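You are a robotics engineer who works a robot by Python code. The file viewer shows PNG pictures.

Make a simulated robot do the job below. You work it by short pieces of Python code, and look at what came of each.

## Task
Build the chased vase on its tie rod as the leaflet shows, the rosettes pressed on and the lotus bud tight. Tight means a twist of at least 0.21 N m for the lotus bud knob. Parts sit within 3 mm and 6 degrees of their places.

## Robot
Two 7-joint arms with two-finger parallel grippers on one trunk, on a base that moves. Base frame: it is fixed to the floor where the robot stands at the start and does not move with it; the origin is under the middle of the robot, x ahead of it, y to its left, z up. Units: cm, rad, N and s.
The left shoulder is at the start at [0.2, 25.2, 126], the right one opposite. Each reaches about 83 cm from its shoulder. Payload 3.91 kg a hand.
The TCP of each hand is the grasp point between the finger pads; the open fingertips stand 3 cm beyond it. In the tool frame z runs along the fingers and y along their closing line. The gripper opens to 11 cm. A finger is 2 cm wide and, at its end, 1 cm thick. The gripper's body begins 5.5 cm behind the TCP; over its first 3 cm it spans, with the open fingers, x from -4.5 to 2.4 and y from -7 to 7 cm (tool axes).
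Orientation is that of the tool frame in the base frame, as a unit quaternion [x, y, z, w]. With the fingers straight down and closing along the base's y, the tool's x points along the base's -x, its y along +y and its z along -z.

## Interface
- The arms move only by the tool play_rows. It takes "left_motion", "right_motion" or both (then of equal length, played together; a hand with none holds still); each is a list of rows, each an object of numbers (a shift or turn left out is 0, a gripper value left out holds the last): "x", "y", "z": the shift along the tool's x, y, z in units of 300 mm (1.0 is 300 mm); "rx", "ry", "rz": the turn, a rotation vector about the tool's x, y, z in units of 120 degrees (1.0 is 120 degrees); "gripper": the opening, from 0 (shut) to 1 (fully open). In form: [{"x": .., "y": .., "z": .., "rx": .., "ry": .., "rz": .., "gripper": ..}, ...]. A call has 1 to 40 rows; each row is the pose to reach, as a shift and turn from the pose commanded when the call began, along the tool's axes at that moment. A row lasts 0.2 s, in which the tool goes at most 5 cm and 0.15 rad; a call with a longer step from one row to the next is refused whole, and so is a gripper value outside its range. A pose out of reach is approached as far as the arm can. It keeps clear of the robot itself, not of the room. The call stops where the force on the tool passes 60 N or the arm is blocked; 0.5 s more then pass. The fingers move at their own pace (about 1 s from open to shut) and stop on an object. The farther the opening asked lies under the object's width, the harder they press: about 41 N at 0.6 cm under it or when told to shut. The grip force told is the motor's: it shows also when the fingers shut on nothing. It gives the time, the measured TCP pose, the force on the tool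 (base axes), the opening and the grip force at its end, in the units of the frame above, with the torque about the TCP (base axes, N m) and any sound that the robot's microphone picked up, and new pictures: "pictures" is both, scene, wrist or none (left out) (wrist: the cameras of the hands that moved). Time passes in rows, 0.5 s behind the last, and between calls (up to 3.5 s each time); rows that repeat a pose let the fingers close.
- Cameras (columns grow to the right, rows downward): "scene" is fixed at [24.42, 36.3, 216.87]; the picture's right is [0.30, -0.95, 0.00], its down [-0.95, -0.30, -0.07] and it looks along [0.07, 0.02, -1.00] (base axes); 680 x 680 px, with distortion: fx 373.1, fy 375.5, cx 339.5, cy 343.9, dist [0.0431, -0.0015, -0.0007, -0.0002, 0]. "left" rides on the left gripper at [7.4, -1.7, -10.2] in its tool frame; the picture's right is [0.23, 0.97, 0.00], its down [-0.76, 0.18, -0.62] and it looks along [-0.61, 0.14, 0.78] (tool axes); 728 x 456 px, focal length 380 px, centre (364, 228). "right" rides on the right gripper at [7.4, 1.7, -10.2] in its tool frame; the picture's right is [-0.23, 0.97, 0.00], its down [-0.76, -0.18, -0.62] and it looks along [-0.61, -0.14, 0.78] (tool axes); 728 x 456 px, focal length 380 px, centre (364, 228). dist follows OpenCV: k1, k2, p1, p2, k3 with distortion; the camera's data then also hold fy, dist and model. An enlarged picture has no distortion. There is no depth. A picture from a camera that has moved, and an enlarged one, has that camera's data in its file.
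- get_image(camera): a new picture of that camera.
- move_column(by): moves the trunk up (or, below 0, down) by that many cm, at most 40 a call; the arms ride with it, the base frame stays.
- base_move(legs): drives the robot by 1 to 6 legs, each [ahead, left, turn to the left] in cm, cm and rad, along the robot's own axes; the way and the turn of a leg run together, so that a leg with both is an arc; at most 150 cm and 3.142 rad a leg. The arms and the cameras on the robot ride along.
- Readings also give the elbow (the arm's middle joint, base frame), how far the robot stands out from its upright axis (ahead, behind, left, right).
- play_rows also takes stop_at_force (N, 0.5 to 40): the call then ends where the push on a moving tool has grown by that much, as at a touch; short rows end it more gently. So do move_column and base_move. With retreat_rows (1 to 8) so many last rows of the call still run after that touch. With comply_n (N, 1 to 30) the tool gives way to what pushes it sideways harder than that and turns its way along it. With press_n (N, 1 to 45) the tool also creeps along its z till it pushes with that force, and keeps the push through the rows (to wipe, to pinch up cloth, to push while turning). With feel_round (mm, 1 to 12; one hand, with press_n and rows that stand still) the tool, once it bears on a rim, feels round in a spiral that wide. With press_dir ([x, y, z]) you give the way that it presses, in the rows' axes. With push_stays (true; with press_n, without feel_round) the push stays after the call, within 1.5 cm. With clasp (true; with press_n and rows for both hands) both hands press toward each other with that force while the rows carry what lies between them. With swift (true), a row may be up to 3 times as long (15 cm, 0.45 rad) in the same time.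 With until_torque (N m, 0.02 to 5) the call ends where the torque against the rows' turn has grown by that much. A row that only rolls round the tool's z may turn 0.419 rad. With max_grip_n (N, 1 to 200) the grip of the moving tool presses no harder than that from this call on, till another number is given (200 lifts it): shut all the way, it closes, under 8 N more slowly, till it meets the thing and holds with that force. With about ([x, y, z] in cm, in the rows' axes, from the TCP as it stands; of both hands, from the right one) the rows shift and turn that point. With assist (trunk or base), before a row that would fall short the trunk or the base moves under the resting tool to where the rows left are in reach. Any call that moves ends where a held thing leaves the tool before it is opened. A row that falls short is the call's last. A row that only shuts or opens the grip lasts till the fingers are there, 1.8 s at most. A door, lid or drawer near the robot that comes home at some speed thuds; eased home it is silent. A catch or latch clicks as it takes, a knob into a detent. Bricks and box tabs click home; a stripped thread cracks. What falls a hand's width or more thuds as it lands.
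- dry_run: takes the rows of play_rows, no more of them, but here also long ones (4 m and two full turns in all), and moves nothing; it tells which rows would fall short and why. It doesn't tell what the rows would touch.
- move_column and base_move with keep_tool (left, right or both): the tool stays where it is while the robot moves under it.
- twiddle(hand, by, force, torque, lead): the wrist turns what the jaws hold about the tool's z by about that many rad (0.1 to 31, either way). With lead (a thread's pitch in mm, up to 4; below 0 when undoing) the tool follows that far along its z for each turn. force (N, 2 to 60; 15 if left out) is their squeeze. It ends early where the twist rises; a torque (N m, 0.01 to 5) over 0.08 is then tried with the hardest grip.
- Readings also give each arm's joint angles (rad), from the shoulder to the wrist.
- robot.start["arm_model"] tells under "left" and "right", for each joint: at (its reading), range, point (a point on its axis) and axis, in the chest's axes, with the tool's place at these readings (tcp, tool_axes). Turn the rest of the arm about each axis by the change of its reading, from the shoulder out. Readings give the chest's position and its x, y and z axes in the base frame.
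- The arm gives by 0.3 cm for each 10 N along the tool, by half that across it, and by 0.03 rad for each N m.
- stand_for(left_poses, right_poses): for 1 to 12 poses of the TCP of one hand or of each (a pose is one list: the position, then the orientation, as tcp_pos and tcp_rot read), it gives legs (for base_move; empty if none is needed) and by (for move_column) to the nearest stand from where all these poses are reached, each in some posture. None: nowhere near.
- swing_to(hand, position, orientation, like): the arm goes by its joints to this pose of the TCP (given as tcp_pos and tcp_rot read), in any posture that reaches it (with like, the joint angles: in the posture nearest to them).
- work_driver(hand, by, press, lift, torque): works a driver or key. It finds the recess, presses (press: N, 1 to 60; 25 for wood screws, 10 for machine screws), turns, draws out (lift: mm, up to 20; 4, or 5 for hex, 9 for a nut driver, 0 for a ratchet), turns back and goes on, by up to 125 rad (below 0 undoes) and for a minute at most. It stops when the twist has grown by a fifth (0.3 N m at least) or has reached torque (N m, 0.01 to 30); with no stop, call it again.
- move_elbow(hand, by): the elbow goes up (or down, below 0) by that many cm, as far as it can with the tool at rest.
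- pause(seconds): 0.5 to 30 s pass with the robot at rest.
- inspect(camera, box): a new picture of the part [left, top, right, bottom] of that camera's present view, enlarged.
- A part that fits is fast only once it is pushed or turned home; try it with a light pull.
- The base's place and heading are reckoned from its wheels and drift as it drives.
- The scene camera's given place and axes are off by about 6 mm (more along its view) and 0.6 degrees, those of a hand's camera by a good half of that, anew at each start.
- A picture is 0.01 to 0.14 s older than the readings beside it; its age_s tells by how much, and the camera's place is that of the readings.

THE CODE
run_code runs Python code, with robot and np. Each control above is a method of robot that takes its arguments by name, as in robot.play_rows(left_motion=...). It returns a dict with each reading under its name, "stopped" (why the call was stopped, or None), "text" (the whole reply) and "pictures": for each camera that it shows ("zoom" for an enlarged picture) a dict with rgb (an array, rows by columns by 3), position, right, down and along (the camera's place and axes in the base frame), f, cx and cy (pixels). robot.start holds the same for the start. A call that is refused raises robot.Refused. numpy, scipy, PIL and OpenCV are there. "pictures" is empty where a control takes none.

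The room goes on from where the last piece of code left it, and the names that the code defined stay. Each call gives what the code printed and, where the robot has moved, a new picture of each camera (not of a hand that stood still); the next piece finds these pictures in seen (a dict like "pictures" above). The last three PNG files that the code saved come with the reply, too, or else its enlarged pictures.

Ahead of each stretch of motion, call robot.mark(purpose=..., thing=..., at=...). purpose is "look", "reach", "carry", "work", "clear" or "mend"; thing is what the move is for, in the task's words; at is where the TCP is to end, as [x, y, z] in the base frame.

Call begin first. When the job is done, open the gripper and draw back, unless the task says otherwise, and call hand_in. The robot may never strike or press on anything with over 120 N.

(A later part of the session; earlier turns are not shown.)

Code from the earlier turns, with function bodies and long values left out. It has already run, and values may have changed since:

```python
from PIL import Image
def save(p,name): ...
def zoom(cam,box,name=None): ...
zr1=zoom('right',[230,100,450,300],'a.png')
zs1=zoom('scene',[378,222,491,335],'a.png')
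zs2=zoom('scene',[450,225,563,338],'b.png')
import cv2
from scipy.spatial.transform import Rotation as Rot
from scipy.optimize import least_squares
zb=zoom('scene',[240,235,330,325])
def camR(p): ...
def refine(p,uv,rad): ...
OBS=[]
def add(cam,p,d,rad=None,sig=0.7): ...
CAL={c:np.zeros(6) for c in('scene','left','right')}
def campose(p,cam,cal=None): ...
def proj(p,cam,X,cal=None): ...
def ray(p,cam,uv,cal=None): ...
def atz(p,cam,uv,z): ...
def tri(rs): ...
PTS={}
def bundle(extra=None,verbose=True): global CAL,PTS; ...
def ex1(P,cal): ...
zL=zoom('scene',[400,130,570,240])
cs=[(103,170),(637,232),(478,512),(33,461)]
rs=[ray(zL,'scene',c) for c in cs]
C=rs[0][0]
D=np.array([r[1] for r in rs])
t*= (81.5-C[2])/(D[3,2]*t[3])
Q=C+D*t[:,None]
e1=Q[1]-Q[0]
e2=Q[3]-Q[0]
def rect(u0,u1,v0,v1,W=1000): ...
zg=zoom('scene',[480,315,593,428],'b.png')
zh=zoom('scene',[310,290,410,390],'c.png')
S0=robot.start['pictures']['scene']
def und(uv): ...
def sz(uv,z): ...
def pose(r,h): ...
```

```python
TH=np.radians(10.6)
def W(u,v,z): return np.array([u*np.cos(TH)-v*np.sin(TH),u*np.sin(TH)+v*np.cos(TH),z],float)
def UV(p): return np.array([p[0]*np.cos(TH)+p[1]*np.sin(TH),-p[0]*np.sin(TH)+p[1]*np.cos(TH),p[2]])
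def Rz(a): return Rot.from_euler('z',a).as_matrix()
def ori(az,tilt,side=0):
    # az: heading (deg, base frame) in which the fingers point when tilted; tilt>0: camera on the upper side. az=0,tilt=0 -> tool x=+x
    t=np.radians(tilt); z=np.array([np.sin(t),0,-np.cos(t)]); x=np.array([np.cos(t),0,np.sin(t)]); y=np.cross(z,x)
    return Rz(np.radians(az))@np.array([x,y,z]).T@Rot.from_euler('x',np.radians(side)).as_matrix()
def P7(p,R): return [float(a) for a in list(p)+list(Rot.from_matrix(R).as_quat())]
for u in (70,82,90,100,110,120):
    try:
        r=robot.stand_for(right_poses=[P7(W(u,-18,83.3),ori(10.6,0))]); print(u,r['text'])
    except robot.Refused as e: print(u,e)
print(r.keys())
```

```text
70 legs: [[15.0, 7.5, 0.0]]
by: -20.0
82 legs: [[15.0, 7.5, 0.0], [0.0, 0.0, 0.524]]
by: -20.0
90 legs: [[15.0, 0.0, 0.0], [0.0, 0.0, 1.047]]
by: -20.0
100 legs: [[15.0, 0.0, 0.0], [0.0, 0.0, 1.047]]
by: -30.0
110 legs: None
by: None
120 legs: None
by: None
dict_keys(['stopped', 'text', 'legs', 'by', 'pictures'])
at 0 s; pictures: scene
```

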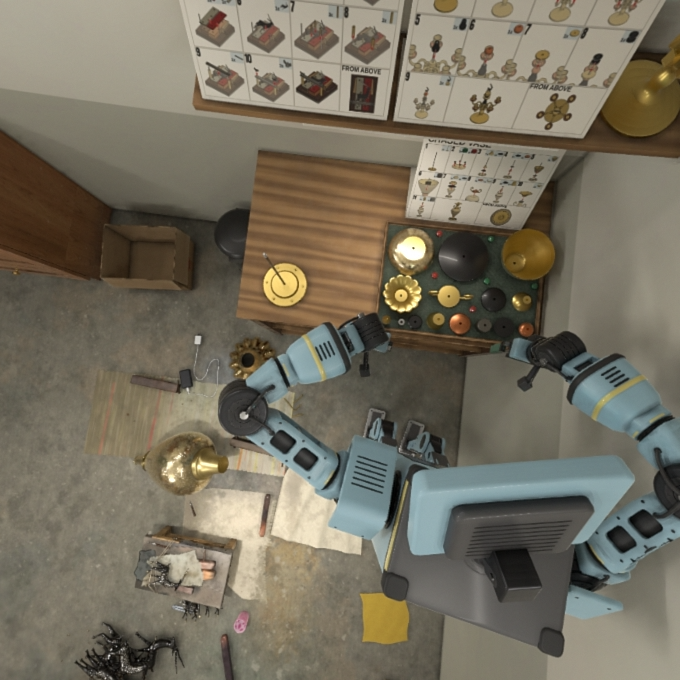

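```python
def tool2px(p,h,r,pts):
    P,R=pose(r,h); return proj(p,h,P+np.array(pts,float)@R.T)
fz={}
fz['rL']=zoom('right',[150,160,302,255]); fz['rR']=zoom('right',[470,95,622,190])
fz['lL']=zoom('left',[120,95,272,190]); fz['lR']=zoom('left',[440,160,592,255])
def mark_img(p,uvs,col=(255,0,0),img=None):
    im=(p['rgb'] if img is None else img).copy()
    for u,v in np.atleast_2d(uvs):
        if np.isfinite(u) and abs(u)<5000 and abs(v)<5000: cv2.circle(im,(int(round(u*16)),int(round(v*16))),32,col,-1,cv2.LINE_AA,4)
    return im
ims=[]
for k,h,s in(('rL','right',-1),('rR','right',1),('lL','left',-1),('lR','left',1)):
    uv=tool2px(fz[k],h,robot.start,[(1,s*5.5,3),(-1,s*5.5,3),(1,s*6.5,3),(1,s*5.5,0),(-1,s*5.5,0)]); print(k,uv.round(1).tolist())
    ims.append(mark_img(fz[k],uv,img=np.clip(fz[k]['rgb']*1.8,0,255).astype(np.uint8)))
Image.fromarray(np.hstack(ims[:2])).save('a.png'); Image.fromarray(np.hstack(ims[2:])).save('b.png')
```

```text
rL [[380.8, 73.7], [477.0, 258.7], [272.8, 96.5], [265.0, 288.5], [386.8, 485.6]]
rR [[181.3, 103.4], [180.2, 330.1], [317.4, 74.7], [321.0, 289.9], [306.4, 540.5]]
lL [[459.4, 94.0], [461.7, 327.7], [318.7, 64.2], [311.8, 285.7], [329.0, 544.9]]
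lR [[296.1, 73.1], [196.0, 262.3], [406.4, 96.4], [419.4, 294.3], [291.7, 496.0]]
at 0 s; pictures: a.png, b.png
```

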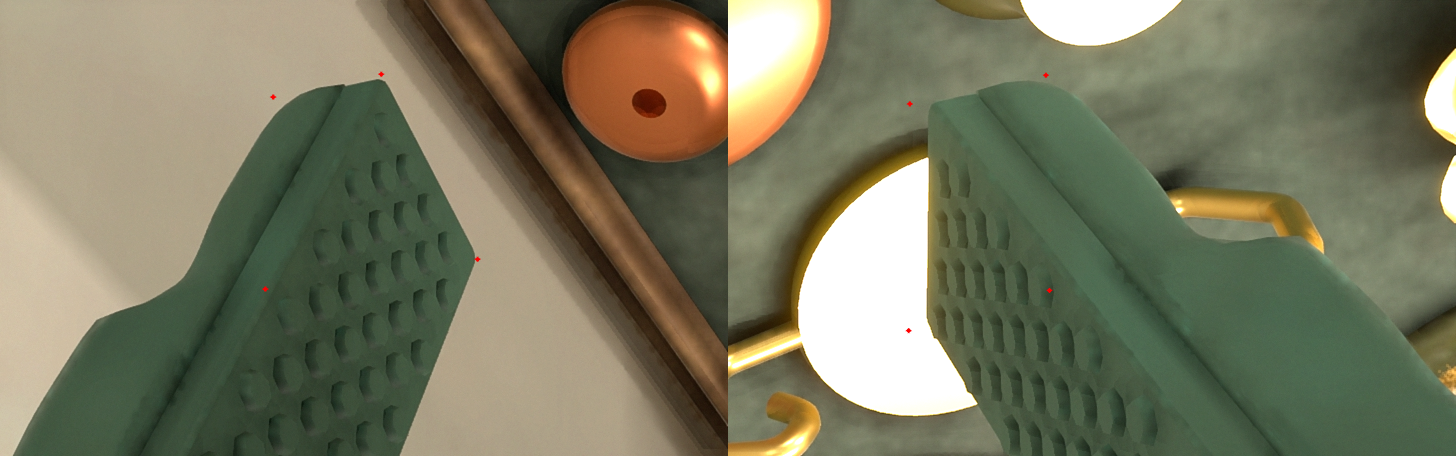

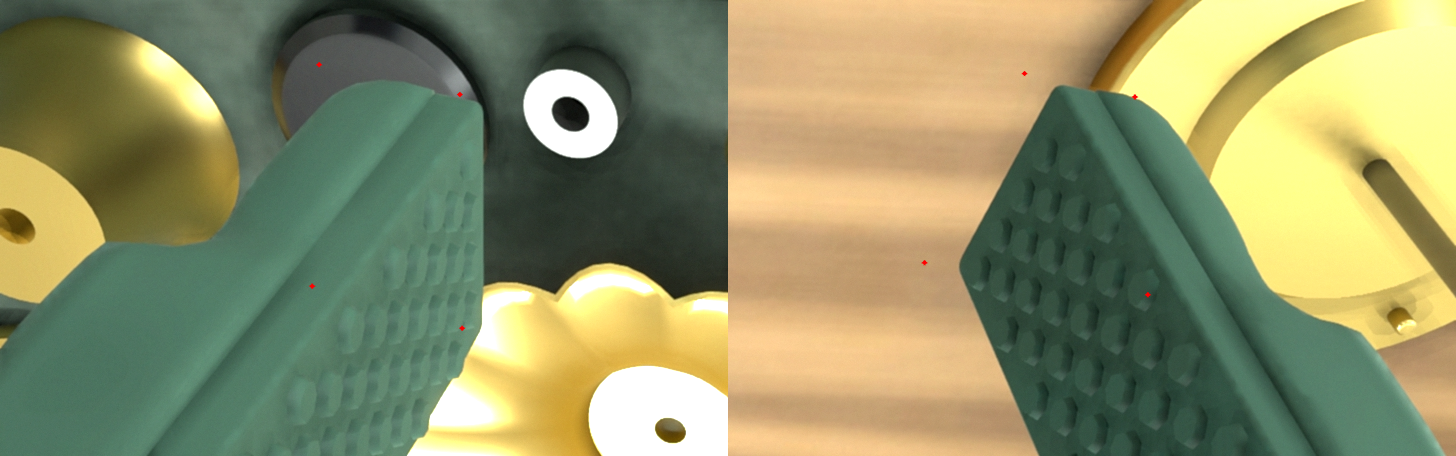

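```python
FING=[('right',fz['rL'],robot.start,(1,-1),(384,78)),('right',fz['rL'],robot.start,(-1,-1),(477,256)),('right',fz['rR'],robot.start,(1,1),(202,104)),('right',fz['rR'],robot.start,(-1,1),(199,326)),
('left',fz['lL'],robot.start,(1,-1),(483,102)),('left',fz['lL'],robot.start,(-1,-1),(483,329)),('left',fz['lR'],robot.start,(1,1),(330,84)),('left',fz['lR'],robot.start,(-1,1),(230,266))]
def fres(cal):
    out=[]
    for h,p,r,(sx,sy),uv in FING:
        P,R=pose(r,h); X=P+R@np.array([sx*0.98,sy*r[h+'_gripper_width']/2,2.98])
        out+=list((proj(p,h,X,cal)-uv)/4)
    return out
def ex2(P,cal): return ex1(P,cal)+fres(cal)
bundle(ex2); print(np.round(fres(CAL),1))
for k in PTS: print(k,UV(PTS[k]))
def feas(stand,L=(),R=()):
    u,v,hd=stand; o=W(u,v,0); M=Rz(TH+np.radians(hd)).T
    x0,y0,h0=robot.start['robot x, y, heading']
    f=lambda ps:[P7(M@(p-o)+[x0,y0,0],M@Rm) for p,Rm in ps]
    kw={}
    if L: kw['left_poses']=f(L)
    if R: kw['right_poses']=f(R)
    r=robot.stand_for(**kw); return r['legs'],r['by']
def T(az,t): return ori(az+np.degrees(TH),t)
def tcp(G,R,d=2.2): return (np.array(G)-R[:,2]*d,R)
for v in (5,10,15):
    print(v,'g2',[feas((15,v,0),L=[tcp(W(69,-17,81),T(az,t))]) for az,t in((135,-15),(135,-25),(180,0))],'r1',feas((15,v,0),L=[tcp(W(82,1.5,81),T(150,-15))]),'A',feas((15,v,0),L=[tcp(W(60,62,82),T(90,-14))]))
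```

```text
scene [-0.09 -0.06  1.43] [-0.09 -0.5   0.2 ] sd [0.34 0.35 0.38] [0.15 0.15 0.11]
left [-0.15 -0.03  0.37] [-0.06  0.16  0.02] sd [0.05 0.04 0.04] [0.16 0.14 0.1 ]
right [-0.27  0.04 -0.14] [-0.09 -0.01 -0.13] sd [0.06 0.05 0.04] [0.17 0.18 0.1 ]
ball [ 57.99 -21.37  82.71] [0.19 0.18 0.37]
bdome [65.23 -7.84 81.55] [0.17 0.12 0.25]
big [76.83  6.99 82.15] [0.2  0.12 0.26]
bud [46.59 27.05 86.14] [0.12 0.08 0.23]
copper [53.36  1.24 81.47] [0.12 0.1  0.2 ]
dish [ 56.58 -13.67  81.71] [0.16 0.14 0.32]
foot [ 67.55 -17.91  83.89] [0.19 0.15 0.28]
green2 [70.86 -3.66 81.07] [0.27 0.16 0.42]
green3 [ 74.01 -20.34  80.86] [0.32 0.25 0.5 ]
lip [57.04 24.3  80.78] [0.14 0.09 0.22]
neck [51.81  9.82 85.28] [0.1  0.09 0.16]
pegA [47.25 72.56 81.27] [0.16 0.25 0.27]
pegB [53.51 70.39 81.28] [0.18 0.24 0.27]
pegE [43.47 61.74 81.28] [0.14 0.2  0.27]
pegF [42.24 68.25 81.28] [0.15 0.23 0.27]
red2 [67.63 14.73 80.8 ] [0.27 0.16 0.45]
red3 [59.71 -1.68 81.08] [0.18 0.14 0.29]
rodbase [48.36 65.92 81.94] [0.16 0.22 0.31]
small [49.23 16.79 81.4 ] [0.11 0.09 0.2 ]
spacer [47.67 21.58 82.  ] [0.11 0.08 0.19]
weight [54.74 -6.35 84.12] [0.12 0.1  0.22]
rms 0.22584450342044038 []
[-0.1 -0.6  0.5  0.6 -0.2 -0.4 -0.1  0.4 -0.  -0.4  0.1  0.5  0.1 -0.6 -0.3  0.5]
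ball [ 53.06 -31.68  82.71]
bdome [ 62.67 -19.7   81.55]
big [76.81 -7.26 82.15]
bud [50.77 18.01 86.14]
copper [52.68 -8.6  81.47]
dish [ 53.1  -23.84  81.71]
foot [ 63.1  -30.03  83.89]
green2 [ 68.98 -16.64  81.07]
green3 [ 69.01 -33.6   80.86]
lip [60.54 13.39 80.78]
neck [52.74  0.12 85.28]
pegA [59.8  62.63 81.27]
pegB [65.54 59.34 81.28]
pegE [54.08 52.7  81.28]
pegF [54.07 59.31 81.28]
red2 [69.19  2.04 80.8 ]
red3 [ 58.38 -12.64  81.08]
rodbase [59.66 55.9  81.94]
small [51.48  7.45 81.4 ]
spacer [50.82 12.44 82.  ]
weight [ 52.64 -16.31  84.12]
5 g2 [([[0.0, 0.0, -0.524]], -10.0), ([[15.0, 0.0, 0.0]], -10.0), ([[0.0, -7.5, 0.0], [0.0, 0.0, -0.524]], -10.0)] r1 ([[7.5, 0.0, 0.0], [0.0, 0.0, -0.262]], -10.0) A ([[0.0, 7.5, 0.0]], -10.0)
10 g2 [([[0.0, 0.0, -0.524]], -20.0), ([[0.0, 0.0, -0.524]], -10.0), ([[7.5, 0.0, 0.0], [0.0, 0.0, -0.524]], -30.0)] r1 ([[7.5, 0.0, 0.0], [0.0, 0.0, -0.262]], -20.0) A ([], -10.0)
15 g2 [([[0.0, -7.5, 0.0], [0.0, 0.0, -0.524]], -10.0), ([[0.0, -7.5, 0.0], [0.0, 0.0, -0.524]], -10.0), ([[0.0, 0.0, -1.047]], -10.0)] r1 ([[0.0, 0.0, -0.524]], -20.0) A ([], -10.0)
at 0 s; pictures: scene
```

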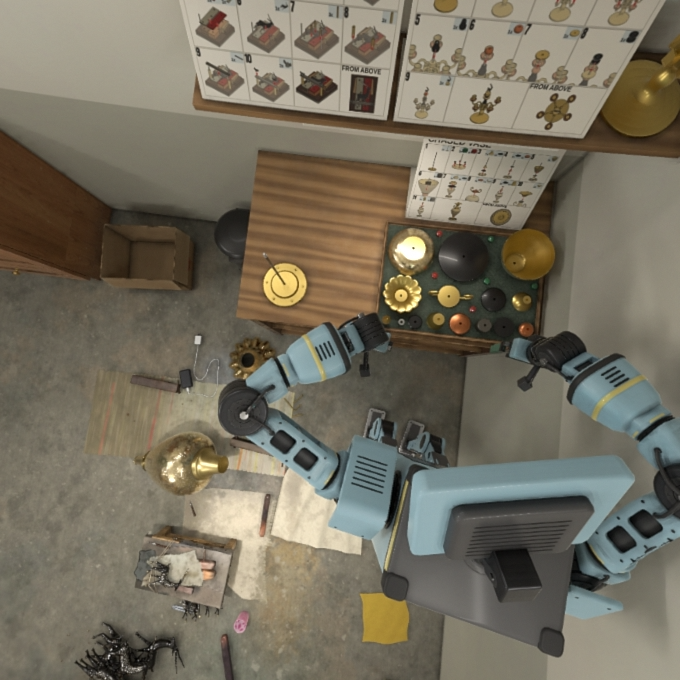

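```python
for z in (83.3,):
  for x in range(52,86,3):
    r=robot.stand_for(left_poses=[P7([x,25,z],ori(180,0))]); print(z,x,r['legs'],r['by'])
for v in (0,15,30,45,60):
  for u in (80,86,92,98):
    r=robot.stand_for(left_poses=[P7(W(u,v+12,83.3),T(180,0))],right_poses=[P7(W(u,v-12,83.3),T(180,0))])
    if r['legs']: print(u,v,r['legs'],r['by'],UV([*r['legs'][0][:2],0]))
    else: print(u,v,r['legs'],r['by'])
```

```text
83.3 52 [] -10.0
83.3 55 [] -10.0
83.3 58 [] -20.0
83.3 61 [[7.5, 0.0, 0.0]] -10.0
83.3 64 [[7.5, 0.0, 0.0]] -20.0
83.3 67 [[15.0, 0.0, 0.0]] -10.0
83.3 70 [[15.0, 0.0, 0.0]] -10.0
83.3 73 [[15.0, 0.0, 0.0]] -20.0
83.3 76 [[15.0, 0.0, 0.0], [0.0, 0.0, -0.262]] -10.0
83.3 79 [[15.0, 0.0, 0.0], [0.0, 0.0, -0.262]] -20.0
83.3 82 [[15.0, 0.0, 0.0], [0.0, 0.0, -0.524]] -10.0
83.3 85 [[15.0, 0.0, 0.0], [0.0, 0.0, -0.524]] -20.0
80 0 [[15.0, 15.0, 0.0]] -40.0 [17.5  11.98  0.  ]
86 0 None None
92 0 None None
98 0 None None
80 15 [[15.0, 15.0, 0.0], [0.0, 0.0, 0.262]] -40.0 [17.5  11.98  0.  ]
86 15 None None
92 15 None None
98 15 None None
80 30 [[15.0, 15.0, 0.0], [0.0, 0.0, 0.262]] -40.0 [17.5  11.98  0.  ]
86 30 None None
92 30 None None
98 30 None None
80 45 None None
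86 45 None None
92 45 None None
98 45 None None
80 60 None None
86 60 None None
92 60 None None
98 60 None None
at 0 s; pictures: scene
```

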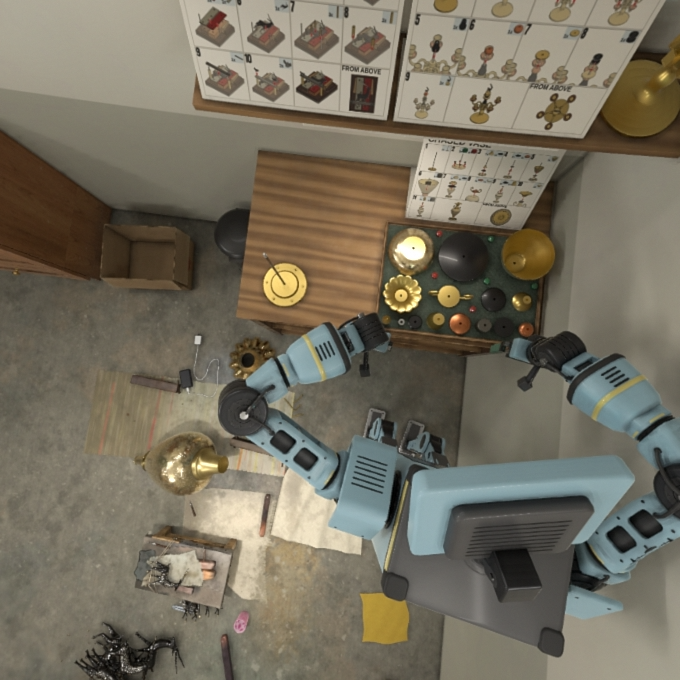

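```python
def circ(c,r,n=90):
    a=np.linspace(0,2*np.pi,n); return np.stack([c[0]+r*np.cos(a),c[1]+r*np.sin(a),np.full(n,c[2])],1)
def fitcirc(p,cam,pix,xy=None,z=None):
    # circle through pixel points: either height given (fit centre, r) or axis given (fit z, r)
    def f(x):
        c,zz=(xy,x[1]) if xy is not None else (x[1:3],z)
        return [np.linalg.norm(atz(p,cam,q,zz)[:2]-c)-x[0] for q in pix]
    x0=[3,82] if xy is not None else [3,*np.mean([atz(p,cam,q,z)[:2] for q in pix],0)]
    s=least_squares(f,x0); return s.x,np.abs(s.fun).max()
for n,p,uv,z in[('red1',zs1,(368,71),81.0),('green1',zs2,(249,86),81.0),('handles',zs1,(427.2,445.3),80.8),('cup',zs2,(388.7,229.4),80.6),('dome',zs1,(213,156.4),86)]:
    PTS.setdefault(n,atz(p,'scene',uv,z)); print(n,UV(atz(p,'scene',uv,z)))
print('dome bottom',fitcirc(zs1,'scene',[(61,180),(200,321),(342,190),(100,280),(305,278)],z=80.3))
print('big',fitcirc(zs1,'scene',[(365,210),(515,355),(664,210),(515,63),(410,315),(620,315)],xy=PTS['big'][:2]))
print('cup rim',fitcirc(zs2,'scene',[(315,180),(470,27),(627,180),(470,332),(580,287),(362,72)],xy=PTS['cup'][:2]))
print('cup floor',fitcirc(zs2,'scene',[(450,228),(391,172),(391,287)],xy=PTS['cup'][:2]))
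print('lip rim',fitcirc(zs1,'scene',[(135,317),(181,321),(225,351),(259,402),(262,450),(241,503),(191,538),(136,544),(84,528),(46,481),(32,430),(48,378),(88,338)],xy=PTS['lip'][:2]))
for n,p,pix in[('bdome',zs2,[(191,447),(266,375),(341,447),(266,522)]),('foot',zs2,[(379,461),(436,405),(436,518),(396,501)]),('dish',zs2,[(268,613),(328,553),(388,613),(328,672)]),('ball',zs2,[(419,628),(461,586),(504,628),(461,670)]),('weight',zs2,[(171,602),(213,561),(255,602),(213,644)]),('copper',zs1,[(433,609),(495,547),(558,609),(495,671)]),('neck',zs1,[(294,593),(345,645),(308,557),(310,630)]),('small',zs1,[(181,600),(224,558),(267,600),(224,643)]),('handles',zs1,[(362,446),(427,381),(493,446),(427,511)]),('spacer',zs1,[(123,599),(142,580),(161,599),(142,618)]),('lip',zs1,[(103,440),(140,403),(177,440),(140,477)])]:
    print(n,fitcirc(p,'scene',pix,xy=PTS[n][:2]))
print('weight bottom',fitcirc(zs2,'scene',[(154,608),(166,637),(166,580),(190,649)],xy=PTS['weight'][:2]))
print('tray',[UV(atz(zs1,'scene',q,80.3)) for q in[(62,15),(20,400),(600,70)]],[UV(atz(zs2,'scene',q,80.3)) for q in[(534,325),(511,620),(20,662)]])
print('tray rim',UV(tri([ray(zr1,'right',(127,113)),ray(zg,'scene',(345,137))])))
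```

```text
red1 [84.62  2.   81.  ]
green1 [ 84.46 -16.81  81.  ]
handles [62.15 -3.76 80.8 ]
cup [ 76.76 -26.02  80.6 ]
dome [76.53 11.58 86.  ]
dome bottom (array([ 8.55, 73.41, 25.19]), np.float64(0.05951187483432108))
big (array([ 8.98, 81.91]), np.float64(0.09207739669023773))
cup rim (array([ 8.58, 90.64]), np.float64(0.1924488944304148))
cup floor (array([ 3.54, 80.75]), np.float64(0.06685846657973205))
lip rim (array([ 6.79, 83.44]), np.float64(0.25027683836231684))
bdome (array([ 4.44, 80.88]), np.float64(0.06835004452570459))
foot (array([ 3.41, 80.36]), np.float64(0.030950685553055024))
dish (array([ 3.52, 81.74]), np.float64(0.011829945763947691))
ball (array([ 2.48, 81.76]), np.float64(0.01031125517862641))
weight (array([ 2.42, 83.83]), np.float64(0.07483030089499154))
copper (array([ 3.72, 81.22]), np.float64(0.007336329487900084))
neck (array([ 3.15, 80.52]), np.float64(0.017002237602970816))
small (array([ 2.57, 80.74]), np.float64(0.05320555965695917))
handles (array([ 3.94, 80.78]), np.float64(0.04422819521558852))
spacer (array([ 1.13, 81.76]), np.float64(0.01466280971613565))
lip (array([ 2.24, 80.76]), np.float64(0.01685874513747221))
weight bottom (array([ 2.4 , 80.92]), np.float64(0.1142326867664476))
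tray [array([86.33, 20.77, 80.3 ]), array([62.26, 20.79, 80.3 ]), array([ 86.53, -12.18,  80.3 ])] [array([ 72.01, -35.24,  80.3 ]), array([ 54.1 , -35.24,  80.3 ]), array([48.31, -6.57, 80.3 ])]
tray rim [ 53.33 -45.52  62.41]
at 0 s; pictures: none, as the robot has not moved
```

```python
from scipy.spatial.transform import Slerp
AM=robot.start['arm_model']
ST=dict(robot.start)
def upd(r):
    for k,v in r.items():
        if k not in('pictures',): ST[k]=v
    return r
def cur(h): return pose(ST,h)
def chest(r=None):
    r=r or ST; return np.array(r['chest position'],float),np.array(r['chest axes'],float).T
def fk(h,q,ch=None):
    m=AM[h]; R=np.eye(3); t=np.zeros(3); pts=[]; axs=[]
    for i in range(7):
        a=np.array(m['axis'][i]); a=a/np.linalg.norm(a); p=np.array(m['point'][i])
        pts.append(R@p+t); axs.append(R@a)
        Ri=Rot.from_rotvec(a*(q[i]-m['at'][i])).as_matrix()
        t=R@(p-Ri@p)+t; R=R@Ri
    c,Rc=ch or chest()
    return Rc@(R@np.array(m['tcp'])+t)+c, Rc@R@np.array(m['tool_axes']).T, np.array(pts)@Rc.T+c, np.array(axs)@Rc.T
def ik(h,p,R,q0,ch=None,it=60,mid=0.0):
    q=np.array(q0,float); lo,hi=np.array(AM[h]['range']).T
    for k in range(it):
        P,Rt,pts,axs=fk(h,q,ch)
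        e=np.r_[(p-P)/30,Rot.from_matrix(R@Rt.T).as_rotvec()]
        if np.abs(e).max()<3e-4: break
        J=np.vstack([np.cross(axs,P-pts).T/30,axs.T])
        w=np.ones(7)
        for _ in range(3):
            Jw=J*w; dq=w*(Jw.T@np.linalg.solve(Jw@Jw.T+1e-3*np.eye(6),e))
            bad=((q+dq>hi)&(q>hi-0.02))|((q+dq<lo)&(q<lo+0.02))
            if not bad.any(): break
            w[bad]=0
        q=np.clip(q+dq*min(1,0.3/max(np.abs(dq).max(),1e-9)),lo,hi)
    return q,np.linalg.norm(e[:3])*30,np.linalg.norm(e[3:])
def ang(A,B): return np.linalg.norm(Rot.from_matrix(A.T@B).as_rotvec())
def dense(wps,blend=6.0):
    # wps: [(p,R[,blend])...]; corners rounded
    P=[np.array(w[0],float) for w in wps]; n=len(P)
    sl=Slerp(np.arange(n),Rot.from_matrix([w[1] for w in wps]))
    def lin(s):
        i=min(int(s),n-2); return P[i]+(P[i+1]-P[i])*(s-i)
    L=[max(np.linalg.norm(P[i+1]-P[i]),1e-6) for i in range(n-1)]
    S=np.linspace(0,n-1,200*(n-1)+1); X=np.array([lin(s) for s in S])
    for i in range(1,n-1):
        b=wps[i][2] if len(wps[i])>2 else blend
        if b<=0: continue
        a=min(b/L[i-1],0.5); c=min(b/L[i],0.5); A=lin(i-a); Cc=lin(i+c)
        m=(S>=i-a)&(S<=i+c); t=np.where(S[m]<i,(S[m]-(i-a))/a*0.5,0.5+(S[m]-i)/c*0.5)[:,None]
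        X[m]=(1-t)**2*A+2*t*(1-t)*P[i]+t*t*Cc
    return S,X,sl
def timed(wps,v=4.2,w=0.135,N=None,ramp=3,blend=6.0):
    S,X,sl=dense(wps,blend); Rs=sl(S)
    ds=np.maximum(np.linalg.norm(np.diff(X,axis=0),axis=1)/v,(Rs[:-1].inv()*Rs[1:]).magnitude()/w)+1e-9
    c=np.r_[0,np.cumsum(ds)]
    def prof(N):
        k=np.arange(N)+0.5; return np.minimum(1,np.minimum(k,N-k)/ramp) if ramp else np.ones(N)
    if N is None:
        N=1
        while prof(N).sum()<c[-1]: N+=1
    f=np.cumsum(prof(N)); f=f/f[-1]*c[-1]; s=np.clip(np.interp(f,c,S),0,S[-1])
    return [(np.array([np.interp(a,S,X[:,j]) for j in range(3)]),sl(a).as_matrix()) for a in s]
def torows(ref,poses,grip=None):
    P0,R0=ref; rows=[]
    for i,(p,R) in enumerate(poses):
        d=R0.T@(p-P0)/30; rv=Rot.from_matrix(R0.T@R).as_rotvec()/np.radians(120)
        row=dict(x=float(d[0]),y=float(d[1]),z=float(d[2]),rx=float(rv[0]),ry=float(rv[1]),rz=float(rv[2]))
        if grip is not None:
            g=grip[i] if np.ndim(grip) else grip
            if g is not None: row['gripper']=float(np.clip(g/11.0,0,1))
        rows.append(row)
    return rows
def plan(paths,v=4.2,w=0.135,ramp=3,blend=6.0):
    full={h:[cur(h)]+list(p) for h,p in paths.items()}
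    N=max(len(timed(p,v,w,None,ramp,blend)) for p in full.values())
    return {h:timed(p,v,w,N,ramp,blend) for h,p in full.items()}
def brief(r,hs=('left','right')):
    print('t',r.get('time'),'stopped:',r.get('stopped'))
    for h in hs:
        P,R=pose(ST,h); print(' ',h,'uvz',UV(P),'F',ST[h+'_ft_force'],'M',ST[h+'_moment'],'w',ST[h+'_gripper_width'],'g',ST[h+'_grasp_force'],'elbow',UV(ST[h+'_elbow']),'q',ST[h+'_joint angles'])
    known=('time','left_','right_','trunk travel','robot x','stands out','chest ')
    for l in r['text'].split('\n'):
        if l.strip() and not l.startswith(known): print('  >',l)
def dry(pl):
    kw={h+'_motion':torows(cur(h),p[:40] if len(p)<=40 else [p[int(round(i))] for i in np.linspace(0,len(p)-1,40)]) for h,p in pl.items()}
    r=robot.dry_run(**kw); print(r['text']); return r
def play(pl,grip=None,**kw):
    grip=grip or {}; N=len(next(iter(pl.values()))); ref={h:cur(h) for h in pl}
    nc=-(-N//40); cuts=[round(N*i/nc) for i in range(nc+1)]
    for a,b in zip(cuts,cuts[1:]):
        args={}
        for h,p in pl.items():
            g=grip.get(h); g=g[a:b] if np.ndim(g) else g
            args[h+'_motion']=torows(ref[h],p[a:b],g); ref[h]=p[b-1]
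        r=upd(robot.play_rows(**args,**kw))
        if r['stopped']: break
    brief(r,tuple(pl)); return r
def mark(purpose,thing,at): robot.mark(purpose=purpose,thing=thing,at=[round(float(a),1) for a in at])
def leg_to(u,v,hd):
    x,y,h=ST['robot x, y, heading']; d=Rz(h).T@(W(u,v,0)-[x,y,0]); dh=TH+np.radians(hd)-h
    if abs(dh)>1e-4:
        # arc with constant body velocity
        A=np.array([[np.sin(dh),-(1-np.cos(dh))],[1-np.cos(dh),np.sin(dh)]])/dh; d=np.linalg.solve(A,d[:2])
    return [float(d[0]),float(d[1]),float(dh)]
for h in('left','right'): print(fk(h,ST[h+'_joint angles'])[0],cur(h)[0])
print(feas((16.5,14,-10.6),L=[tcp(W(69.2,2,81.2),T(165,-14))],R=[tcp(W(58.4,-12.6,81.2),T(0,22))]))
lg=leg_to(16.5,14,-10.6); print(lg)
mark('reach','red rosettes',cur('right')[0]+[lg[0],lg[1],0])
r=upd(robot.base_move(legs=[[lg[0],lg[1],0.0]])); print(r['text'])
```

```text
[ 34.57  33.38 114.57] [ 34.46  33.4  114.55]
[ 42.7   -7.25 114.12] [ 42.61  -7.24 114.2 ]
([[0.0, -7.5, 0.0]], -10.0)
[13.84484005187662, 16.553217351522242, 0.001]
time: 2.2
left_tcp_pos: [48.45, 50.2, 114.63]
left_tcp_rot: [-0.002, 1.0, 0.0, 0.001]
left_ft_force: [-0.2, -0.5, -0.6]
left_moment: [0.02, -0.03, 0.0]
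left_gripper_width: 11.02
left_grasp_force: 0.0
left_joint angles: [-0.497, 2.047, 0.688, 2.142, 1.904, -1.377, 0.833]
left_elbow: [25.69, 70.6, 138.21]
right_tcp_pos: [56.5, 9.58, 114.07]
right_tcp_rot: [-0.001, 1.0, 0.0, 0.001]
right_ft_force: [0.3, -0.2, 0.2]
right_moment: [0.0, -0.05, 0.01]
right_gripper_width: 11.01
right_grasp_force: 0.1
right_joint angles: [2.546, 0.063, -2.51, 1.71, -0.562, 0.925, -2.306]
right_elbow: [37.96, -8.86, 149.43]
trunk travel left (down, up): [-51.4, 0.0]
robot x, y, heading: [14.09, 17.12, -0.0]
stands out: [48.1, 28.0, 61.7, 32.3]
chest position: [12.15, 16.67, 126.27]
chest axes: [[0.9929, 0.0026, -0.1186], [-0.0026, 1.0, 0.0006], [0.1186, -0.0003, 0.9929]]
at 2 s; pictures: scene, right, left
```

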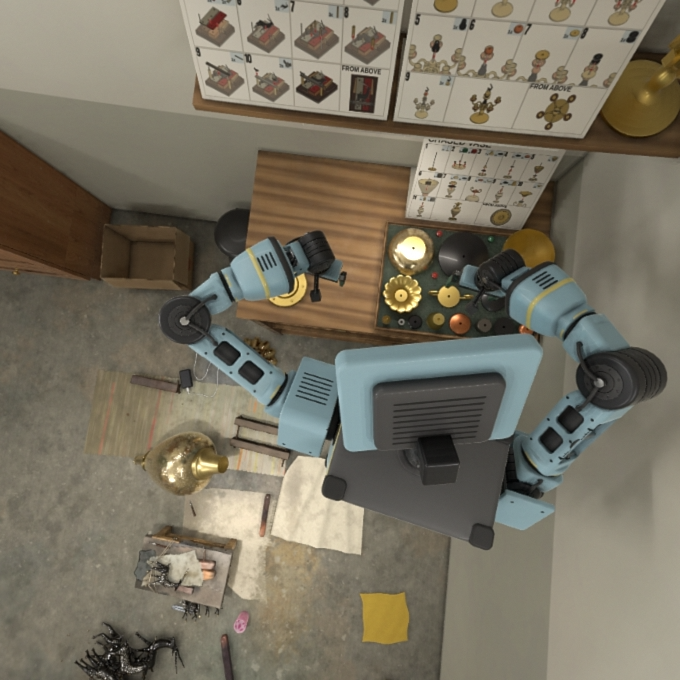

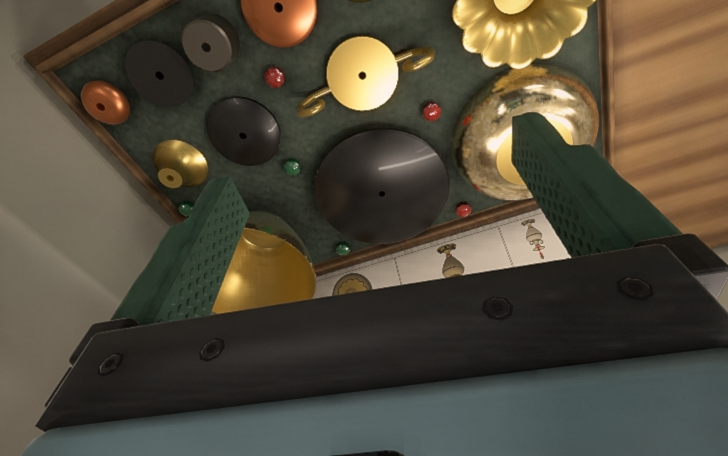

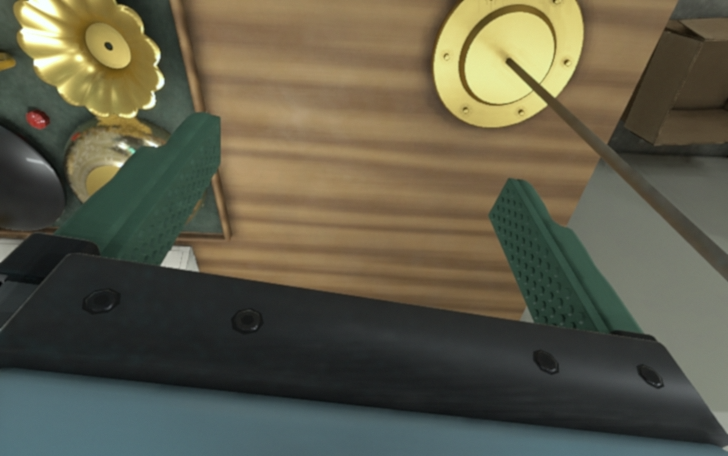

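```python
STAND=1; OFF={0:np.zeros(3),1:np.zeros(3)}; OFFC={0:np.zeros(3),1:np.array([50.,15,0])}
# world = Rz(th)(rep-c)+c+d
def rep2w(X,s=None,off=None):
    s=STAND if s is None else s; o=(off or OFF)[s]; c=OFFC[s]; return (np.array(X,float)-c)@Rz(o[2]).T+c+[o[0],o[1],0]
def w2rep(X,s=None,off=None):
    s=STAND if s is None else s; o=(off or OFF)[s]; c=OFFC[s]; return (np.array(X,float)-c-[o[0],o[1],0])@Rz(o[2])+c
def full(cam):
    r=robot.get_image(camera=cam); return r['pictures'][cam]
def zoom_at(cam,uv,mag=6):
    Wd,H=(680,680) if cam=='scene' else (728,456)
    w,h=Wd/mag,H/mag; l=np.clip(uv[0]-w/2,0,Wd-w); t=np.clip(uv[1]-h/2,0,H-h)
    z=zoom(cam,[int(l),int(t),int(l+w),int(t+h)]); z['stand']=0 if cam=='scene' else STAND; return z
def darkblob(p,uv,rad,search=3.0):
    g=cv2.GaussianBlur(p['rgb'].astype(np.float32).sum(2),(0,0),1.0)
    dog=cv2.GaussianBlur(np.log(g+20),(0,0),rad*0.5)-cv2.GaussianBlur(np.log(g+20),(0,0),rad*1.3)
    y,x=np.mgrid[0:g.shape[0],0:g.shape[1]]; d=np.hypot(x-uv[0],y-uv[1])
    i=np.argmin(np.where(d<rad*search,dog,9)); u,v=x.flat[i],y.flat[i]
    d=np.hypot(x-u,y-v); bg=np.median(g[(d>rad*1.4)&(d<rad*1.9)]); fg=np.percentile(g[d<rad*0.6],75)
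    m=((g<(bg+fg)/2)&(d<rad*1.7)).astype(np.uint8)
    cs,_=cv2.findContours(m,cv2.RETR_EXTERNAL,cv2.CHAIN_APPROX_NONE); c=max(cs,key=cv2.contourArea)
    e=cv2.fitEllipse(c); return np.array(e[0]),e
def crop(img,uv,s=60,out=160):
    M=np.float32([[out/2/s,0,out/2-uv[0]*out/2/s],[0,out/2/s,out/2-uv[1]*out/2/s]]); return cv2.warpAffine(img,M,(out,out),flags=cv2.INTER_CUBIC)
def montage(ims,name,n=6):
    ims=list(ims)
    while len(ims)%n and len(ims)>n: ims.append(np.zeros_like(ims[0]))
    Image.fromarray(np.vstack([np.hstack(ims[i:i+n]) for i in range(0,len(ims),n)])).save(name)
def holes(cam,names,store=True,name='a.png'):
    f=full(cam); ims=[]; out={}
    for n in names:
        X=w2rep(PTS[n]); uv=proj(f,cam,X)
        if not(5<uv[0]<723 and 5<uv[1]<451): print(n,'out'); continue
        dist=(X-f['position'])@f['along']; mag=float(np.clip(dist/9,1.5,5)); z=zoom_at(cam,uv,mag); q=proj(z,cam,X); rad=0.44*z['f']/dist
        c,e=darkblob(z,q,rad); im=np.clip(z['rgb']*1.3,0,255).astype(np.uint8); cv2.ellipse(im,e,(0,255,0),1)
        im=crop(mark_img(z,q,img=im),c,rad*3); cv2.putText(im,n,(2,14),0,0.5,(255,255,0)); ims.append(im)
        out[n]=(z,c)
        if store: OBS.append((cam,z,n,c,0.3*mag))
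    montage(ims,name); return out
holes('right',['ball','dish','weight','bdome','foot','copper','handles','big'],name='a.png')
holes('left',['lip'],name='b.png')
zl3=zoom_at('left',(510,62),3.5); save(zl3,'c.png')
```

```text
at 2 s; pictures: a.png, b.png, c.png
```

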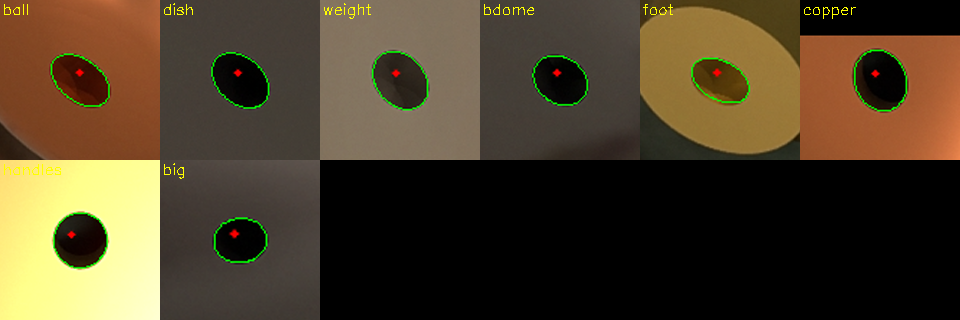

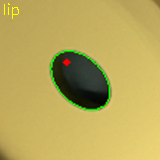

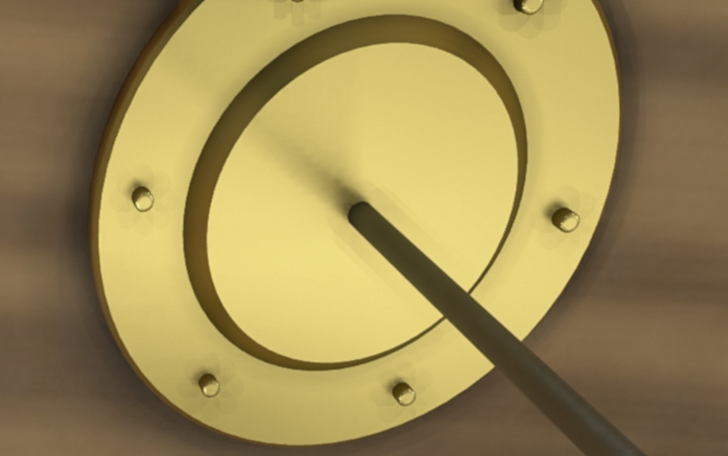

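```python
add('left',zl3,dict(pegD=(144.5,202),pegC=(210.5,387),pegB=(404.5,396),pegA=(567.5,222),rodbase=(360,212.5)),sig=1.5)
PEGAZ=dict(pegA=90,pegB=30,pegC=-30,pegD=-90,pegE=-150,pegF=150)
def bundle(verbose=True,show=None):
    global CAL,PTS,OFF,HEX
    names=sorted({o[2] for o in OBS})
    names=[n for n in names if len({(o[0],tuple(np.round(o[1]['position'],1))) for o in OBS if o[2]==n})>1]
    obs=[o for o in OBS if o[2] in names]
    def wray(o):
        C,d=ray(o[1],o[0],o[3]); s=o[1].get('stand',0); return rep2w(C,s),Rz(OFF[s][2])@d
    X0=[PTS[n] if n in PTS else tri([wray(o) for o in obs if o[2]==n]) for n in names]
    cams=['scene','left','right']; sts=sorted(s for s in OFF if s>0); n0=18+3*len(sts)
    Rs=np.array([camR(o[1]) for o in obs]); Cs=np.array([o[1]['position'] for o in obs]); ci=np.array([cams.index(o[0]) for o in obs])
    si=np.array([o[1].get('stand',0) for o in obs]); pi=np.array([names.index(o[2]) for o in obs]); uv=np.array([o[3] for o in obs]); sg=np.array([o[4] for o in obs])
    ff=np.array([o[1]['f'] for o in obs]); cc=np.array([[o[1]['cx'],o[1]['cy']] for o in obs]); oc=np.array([OFFC[s] for s in si])
    def unpack(x):
        off={0:np.zeros(3)}; off.update({s:x[18+3*i:21+3*i] for i,s in enumerate(sts)})
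        return {c:x[6*i:6*i+6] for i,c in enumerate(cams)},off,{n:x[n0+3*i:n0+3+3*i] for i,n in enumerate(names)},x[-5:]
    def res(x):
        cal,off,P,hx=unpack(x); c6=x[:18].reshape(3,6); dR=Rot.from_rotvec(c6[:,3:]).as_matrix()
        o=np.array([off[s] for s in si]); X=x[n0:-5].reshape(-1,3)[pi]-oc; X[:,:2]-=o[:,:2]
        c,s=np.cos(o[:,2]),np.sin(o[:,2]); X=np.stack([c*X[:,0]+s*X[:,1],-s*X[:,0]+c*X[:,1],X[:,2]],1)+oc
        q=np.einsum('ni,nij->nj',np.einsum('ni,nij->nj',X-Cs,Rs)-c6[ci,:3],dR[ci])
        sig=np.hypot(sg,np.where(ci>0,ff*np.hypot(0.02/q[:,2],0.0004),0))
        out=list(((cc+ff[:,None]*q[:,:2]/q[:,2:]-uv)/sig[:,None]).ravel())
        out+=list(cal['scene']/np.array([.4,.4,.8,.007,.007,.007]))
        for c in('left','right'): out+=list(cal[c]/np.array([.22,.22,.3,.004,.004,.004]))
        for s in sts: out+=list(off[s]/[1,1,0.02])
        for k,a in PEGAZ.items():
            if k in P: a=np.radians(a)+hx[4]; out+=list((P[k]-[hx[0]+hx[3]*np.cos(a),hx[1]+hx[3]*np.sin(a),hx[2]])/0.01)
        out+=list((P['rodbase'][:2]-hx[:2])/0.03)
        return np.array(out+fres(cal))
    s=least_squares(res,np.concatenate([CAL[c] for c in cams]+[OFF[s] for s in sts]+X0+[HEX]),loss='soft_l1',f_scale=2,x_scale='jac')
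    CAL,OFF,P,HEX=unpack(s.x); PTS.update(P)
    sd=np.sqrt(np.diag(np.linalg.inv(s.jac.T@s.jac)))
    if verbose:
        for i,c in enumerate(cams): print(c,CAL[c][:3],np.degrees(CAL[c][3:]),'sd',sd[6*i:6*i+3],np.degrees(sd[6*i+3:6*i+6]))
        print('off',{k:(v[:2].round(2).tolist(),round(np.degrees(v[2]),2)) for k,v in OFF.items()},'hex',UV(HEX[:3]),HEX[3].round(3),np.degrees(HEX[4]).round(2))
        for i,n in enumerate(names):
            if show is None or n in show: print(n,UV(PTS[n]),sd[n0+3*i:n0+3+3*i])
        rr=s.fun[:2*len(obs)].reshape(-1,2)
        print('rms',np.sqrt((rr**2).mean()).round(2),[(o[0],o[1].get('stand',0),o[2],np.round(r,1).tolist()) for o,r in zip(obs,rr) if np.abs(r).max()>2])
HEX=np.array([48.36,65.92,81.3,6.6,TH])
bundle()
```

```text
scene [ 0.24 -0.09  1.08] [-0.08 -0.65  0.28] sd [0.3  0.33 0.27] [0.15 0.13 0.1 ]
left [-0.12 -0.05  0.36] [-0.15  0.05 -0.03] sd [0.04 0.04 0.04] [0.15 0.12 0.09]
right [-0.26 -0.01 -0.14] [-0.26 -0.04 -0.1 ] sd [0.05 0.05 0.04] [0.16 0.15 0.09]
off {0: ([0.0, 0.0], np.float64(0.0)), 1: ([-0.16, -0.11], np.float64(-0.03))} hex [60.01 56.13 81.05] 6.643 10.68
ball [ 53.01 -31.6   83.05] [0.14 0.12 0.19]
bdome [ 62.65 -19.73  81.74] [0.15 0.11 0.2 ]
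big [76.85 -7.34 82.26] [0.17 0.1  0.2 ]
bud [50.85 17.95 86.09] [0.12 0.07 0.23]
copper [52.69 -8.65 81.6 ] [0.11 0.08 0.17]
dish [ 53.07 -23.82  82.  ] [0.13 0.11 0.19]
foot [ 63.04 -30.02  84.16] [0.16 0.12 0.19]
green2 [ 68.98 -16.68  81.24] [0.25 0.14 0.39]
green3 [ 68.95 -33.59  81.11] [0.3  0.23 0.47]
handles [62.11 -3.74 81.18] [0.18 0.11 0.47]
lip [60.65 13.34 80.78] [0.12 0.09 0.17]
neck [52.77  0.06 85.36] [0.1  0.07 0.14]
pegA [60.01 62.77 81.05] [0.14 0.18 0.2 ]
pegB [65.76 59.45 81.05] [0.14 0.17 0.2 ]
pegC [65.77 52.81 81.05] [0.14 0.15 0.2 ]
pegD [60.02 49.48 81.05] [0.12 0.14 0.2 ]
pegE [54.27 52.8  81.05] [0.12 0.14 0.2 ]
pegF [54.26 59.44 81.05] [0.12 0.16 0.2 ]
red2 [69.24  1.97 80.89] [0.26 0.15 0.44]
red3 [ 58.39 -12.68  81.23] [0.17 0.12 0.27]
rodbase [59.99 56.12 81.36] [0.13 0.16 0.22]
small [51.55  7.39 81.43] [0.11 0.08 0.18]
spacer [50.89 12.38 82.01] [0.1  0.07 0.17]
weight [ 52.63 -16.33  84.32] [0.12 0.09 0.18]
rms 0.35 []
at 2 s; pictures: none, as the robot has not moved
```

```python
def gp(G,zlow,az,t,ahead=0.0,rep=True):
    # TCP pose whose lowest fingertip corner lies at height zlow, 'ahead' cm short of the vertical through G (G: world xy)
    R=T(az,t); s=1 if t>=0 else -1
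    d=Rz(np.radians(az)+TH)@[s,0,0]
    c=np.array([G[0],G[1],zlow])-d*ahead
    p=c-R@np.array([-s,0,3.0])
    if rep: return w2rep(p),Rz(-OFF[STAND][2])@R
    return p,R
def up(P,dz): return (P[0]+[0,0,dz],P[1])
def sim(h,poses,ch=None,q=None,show=True):
    q=np.array(ST[h+'_joint angles'] if q is None else q); worst=0; md=1e9; Q=[]
    rod=w2rep([HEX[0],HEX[1],0])
    for p,R in poses:
        q,e,a=ik(h,p,R,q,ch); worst=max(worst,e+10*a); Q.append(q); pts=fk(h,q,ch)[2]
        for A,B in((pts[1],pts[3]),(pts[3],pts[5])):
            X=A+np.linspace(0,1,12)[:,None]*(B-A); dz=np.maximum(X[:,2]-117.5,0)
            md=min(md,np.sqrt(((X[:,:2]-rod[:2])**2).sum(1)+dz**2).min())
    if show: print(h,'err',round(worst,2),'rod dist',round(md,1),'q',q,'elbow',UV(pts[3]),'qmin',np.min(Q,0),'qmax',np.max(Q,0))
    return q
FELT=80.5
gL=gp(PTS['red2'],FELT+0.2,165,-14,0.8); gR=gp(PTS['red3'],FELT+0.2,0,22,0.7)
Rm=cur('right'); mid=((Rm[0]+up(gR,30)[0])/2,T(85,8))
pl=plan({'left':[up(gL,30)],'right':[mid,up(gR,30)]})
print(len(pl['left'])); r=dry(pl); print({k:v for k,v in r.items() if k not in('text','pictures')})
c,Rc=chest()
for h,g in(('left',gL),('right',gR)):
    q=sim(h,pl[h]); sim(h,[up(g,z) for z in(10,5,0)],ch=(c-[0,0,20],Rc),q=q)
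```

```text
26
left hand would fall short: row 15, 16, 17, 18, 19, 20, 21, 22, 23, 24, 25, 26 (row 15: joint 1, 2 at its end (1 is at the shoulder); short by 0.7 cm and 0.0 rad; another posture of the arm reaches the last pose; with assist the robot looks for a place from which the rows are in reach)
{'stopped': None, 'left hand would fall short': 'row 15, 16, 17, 18, 19, 20, 21, 22, 23, 24, 25, 26 (row 15: joint 1, 2 at its end (1 is at the shoulder); short by 0.7 cm and 0.0 rad; another posture of the arm reaches the last pose; with assist the robot looks for a place from which the rows are in reach)'}
left err 14.32 rod dist 19.9 q [-1.15  2.57  1.37  1.83  1.56 -1.15  1.18] elbow [ 52.27  48.82 134.22] qmin [-1.15  2.06  0.69  1.8   1.56 -1.43  0.83] qmax [-0.51  2.57  1.39  2.14  1.97 -1.13  1.18]
left err 16.05 rod dist 10.6 q [-1.15  2.57  1.16  1.87  1.48 -0.95  1.24] elbow [ 52.38  48.96 113.62] qmin [-1.15  2.57  1.16  1.83  1.48 -1.15  1.18] qmax [-1.15  2.57  1.37  1.87  1.56 -0.95  1.24]
right err 0.01 rod dist 59.4 q [ 2.6   0.47 -2.57  2.04 -1.34  0.68  1.04] elbow [ 30.11 -28.25 148.48] qmin [ 2.53  0.06 -2.57  1.71 -1.34  0.65 -2.29] qmax [ 2.6   0.47 -2.52  2.04 -0.5   0.92  1.04]
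right err 0.0 rod dist 69.5 q [ 2.34  0.48 -2.57  2.05 -1.77  0.63  1.36] elbow [ 35.11 -29.22 122.4 ] qmin [ 2.34  0.47 -2.57  2.04 -1.77  0.63  1.04] qmax [ 2.6   0.48 -2.57  2.06 -1.34  0.68  1.36]
at 2 s; pictures: scene
```

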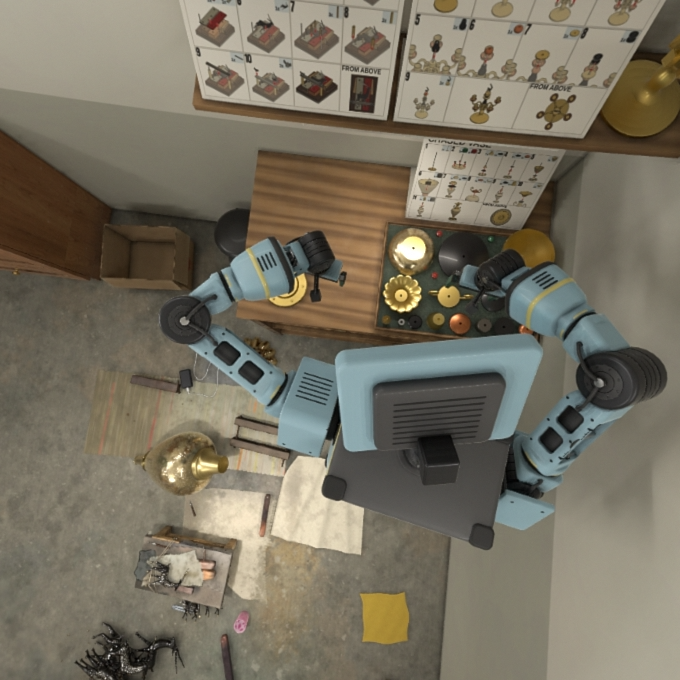

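```python
def postures(h,p,R,ch=None,n=150,seed=0):
    rng=np.random.default_rng(seed); lo,hi=np.array(AM[h]['range']).T; out=[]
    for i in range(n):
        q,e,a=ik(h,p,R,lo+(hi-lo)*rng.uniform(.1,.9,7),ch,it=50)
        if e<0.05 and a<0.003: out.append(q)
    return np.array(out)
def margin(h,q): lo,hi=np.array(AM[h]['range']).T; return np.minimum(q-lo,hi-q).min()
def jpath(h,q0,q1,n=9):
    for t in np.linspace(0,1,n):
        P,R,pts,_=fk(h,np.array(q0)*(1-t)+np.array(q1)*t); print('  ',round(t,2),'tcp',UV(P),'wrist',UV(pts[5]),'elb',UV(pts[3]))
Qs=postures('left',*up(gL,32)); Qs=Qs[Qs[:,5]<0]; Qs=Qs[np.argsort(Qs[:,2])]
for q in Qs[::max(1,len(Qs)//12)]: print(q,round(margin('left',q),2),UV(fk('left',q)[2][3]))
q0=np.array(ST['left_joint angles'])
for q in (Qs[0],Qs[len(Qs)//2]): print(q); jpath('left',q0,q)
x,y,hd=ST['robot x, y, heading']
pR=(np.array([x+36,y-14,116]),ori(0,15))
qR=sim('right',plan({'right':[((cur('right')[0]+pR[0])/2,ori(90,5)),pR]})['right']); jpath('right',ST['right_joint angles'],qR,5)
```

```text
[ 2.41 -0.23 -2.57  1.21  2.64 -0.92  0.71] 0.0 [ 45.28  24.97 145.22]
[ 2.24 -0.05 -2.21  1.21  2.15 -1.1   0.94] 0.35 [ 49.54  29.36 141.78]
[ 1.89  0.08 -1.63  1.21  1.57 -1.48  1.05] 0.48 [ 53.67  32.27 132.68]
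[ 1.76  0.07 -1.41  1.21  1.36 -1.63  1.04] 0.38 [ 54.17  31.98 128.83]
[ 1.61  0.03 -1.17  1.21  1.14 -1.78  0.99] 0.23 [ 54.01  30.82 124.72]
[ 1.56  0.01 -1.08  1.21  1.04 -1.84  0.96] 0.17 [ 53.74  30.14 123.22]
[ 1.52 -0.02 -1.01  1.21  0.96 -1.88  0.93] 0.13 [ 53.44  29.48 122.02]
[ 1.43 -0.09 -0.84  1.21  0.77 -1.97  0.84] 0.04 [ 52.45  27.7  119.52]
[ 1.41 -0.11 -0.8   1.21  0.71 -1.99  0.82] 0.01 [ 52.13  27.18 118.94]
[ 1.4  -0.12 -0.78  1.21  0.68 -2.    0.8 ] 0.0 [ 51.96  26.9  118.67]
[ 1.4  -0.12 -0.77  1.21  0.68 -2.    0.8 ] 0.0 [ 51.94  26.87 118.63]
[ 1.4  -0.12 -0.77  1.21  0.68 -2.    0.8 ] 0.0 [ 51.94  26.86 118.63]
[ 1.4  -0.12 -0.77  1.21  0.68 -2.01  0.8 ] 0.0 [ 51.91  26.83 118.59]
[ 2.41 -0.23 -2.57  1.21  2.64 -0.92  0.71]
   0.0 tcp [ 56.73  40.4  114.68] wrist [ 56.67  40.42 133.67] elb [ 38.23  64.67 138.56]
   0.12 tcp [ 57.6   46.86 112.87] wrist [ 57.62  52.64 130.96] elb [ 31.94  69.71 132.29]
   0.25 tcp [ 58.77  45.61 108.44] wrist [ 58.83  57.56 123.21] elb [ 30.82  70.52 122.98]
   0.38 tcp [ 60.91  36.52 105.35] wrist [ 62.7   52.48 115.5 ] elb [ 35.43  66.92 115.1 ]
   0.5 tcp [ 61.52  22.95 105.74] wrist [ 66.96  39.71 112.84] elb [ 43.5   59.74 112.41]
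   0.62 tcp [ 59.02  10.05 107.48] wrist [ 68.14  24.78 115.28] elb [ 51.16  50.54 116.27]
   0.75 tcp [ 56.54   2.02 107.51] wrist [ 66.35  12.86 119.65] elb [ 54.85  40.95 125.23]
   0.88 tcp [ 59.68   0.03 107.75] wrist [ 64.86   6.07 125.01] elb [ 52.77  32.22 136.06]
   1.0 tcp [ 68.88   2.2  115.85] wrist [ 64.44   3.39 134.28] elb [ 45.28  24.97 145.22]
[ 1.52 -0.02 -1.01  1.21  0.96 -1.88  0.93]
   0.0 tcp [ 56.73  40.4  114.68] wrist [ 56.67  40.42 133.67] elb [ 38.23  64.67 138.56]
   0.12 tcp [ 59.77  49.51 115.03] wrist [ 57.71  51.   133.85] elb [ 32.82  69.23 133.1 ]
   0.25 tcp [ 61.13  55.02 111.57] wrist [ 58.23  58.5  130.02] elb [ 30.35  70.79 125.2 ]
   0.38 tcp [ 63.1   54.75 105.95] wrist [ 60.4   60.56 123.83] elb [ 31.56  69.12 116.95]
   0.5 tcp [ 66.4   48.39 101.25] wrist [ 64.78  56.24 118.47] elb [ 36.08  64.38 110.59]
   0.62 tcp [69.98 37.51 99.96] wrist [ 69.87  46.16 116.88] elb [ 42.49  57.13 107.8 ]
   0.75 tcp [ 72.11  24.7  102.74] wrist [ 72.88  32.31 120.12] elb [ 48.77  48.24 109.28]
   0.88 tcp [ 71.73  12.41 108.54] wrist [ 71.33  17.27 126.9 ] elb [ 52.9   38.71 114.53]
   1.0 tcp [ 68.88   2.2  115.85] wrist [ 64.44   3.39 134.28] elb [ 53.44  29.48 122.02]
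right err 0.01 rod dist 59.4 q [ 2.82  0.24 -2.56  2.21 -0.99  0.65  1.23] elbow [ 27.08 -20.15 154.6 ] qmin [ 2.55  0.05 -2.56  1.71 -0.99  0.65 -2.29] qmax [ 2.82  0.26 -2.51  2.21 -0.5   0.92  1.23]
   0.0 tcp [ 57.36  -1.04 114.2 ] wrist [ 57.31  -1.05 133.2 ] elb [ 35.61 -15.62 149.6 ]
   0.25 tcp [ 55.85  -2.93 114.74] wrist [ 54.51  -2.22 133.68] elb [ 33.65 -16.79 151.14]
   0.5 tcp [ 54.1   -4.42 115.24] wrist [ 51.51  -3.31 134.03] elb [ 31.57 -17.94 152.49]
   0.75 tcp [ 52.1   -5.49 115.68] wrist [ 48.33  -4.32 134.26] elb [ 29.37 -19.06 153.64]
   1.0 tcp [ 49.81  -6.15 116.  ] wrist [ 44.98  -5.25 134.35] elb [ 27.08 -20.15 154.6 ]
at 2 s; pictures: none, as the robot has not moved
```

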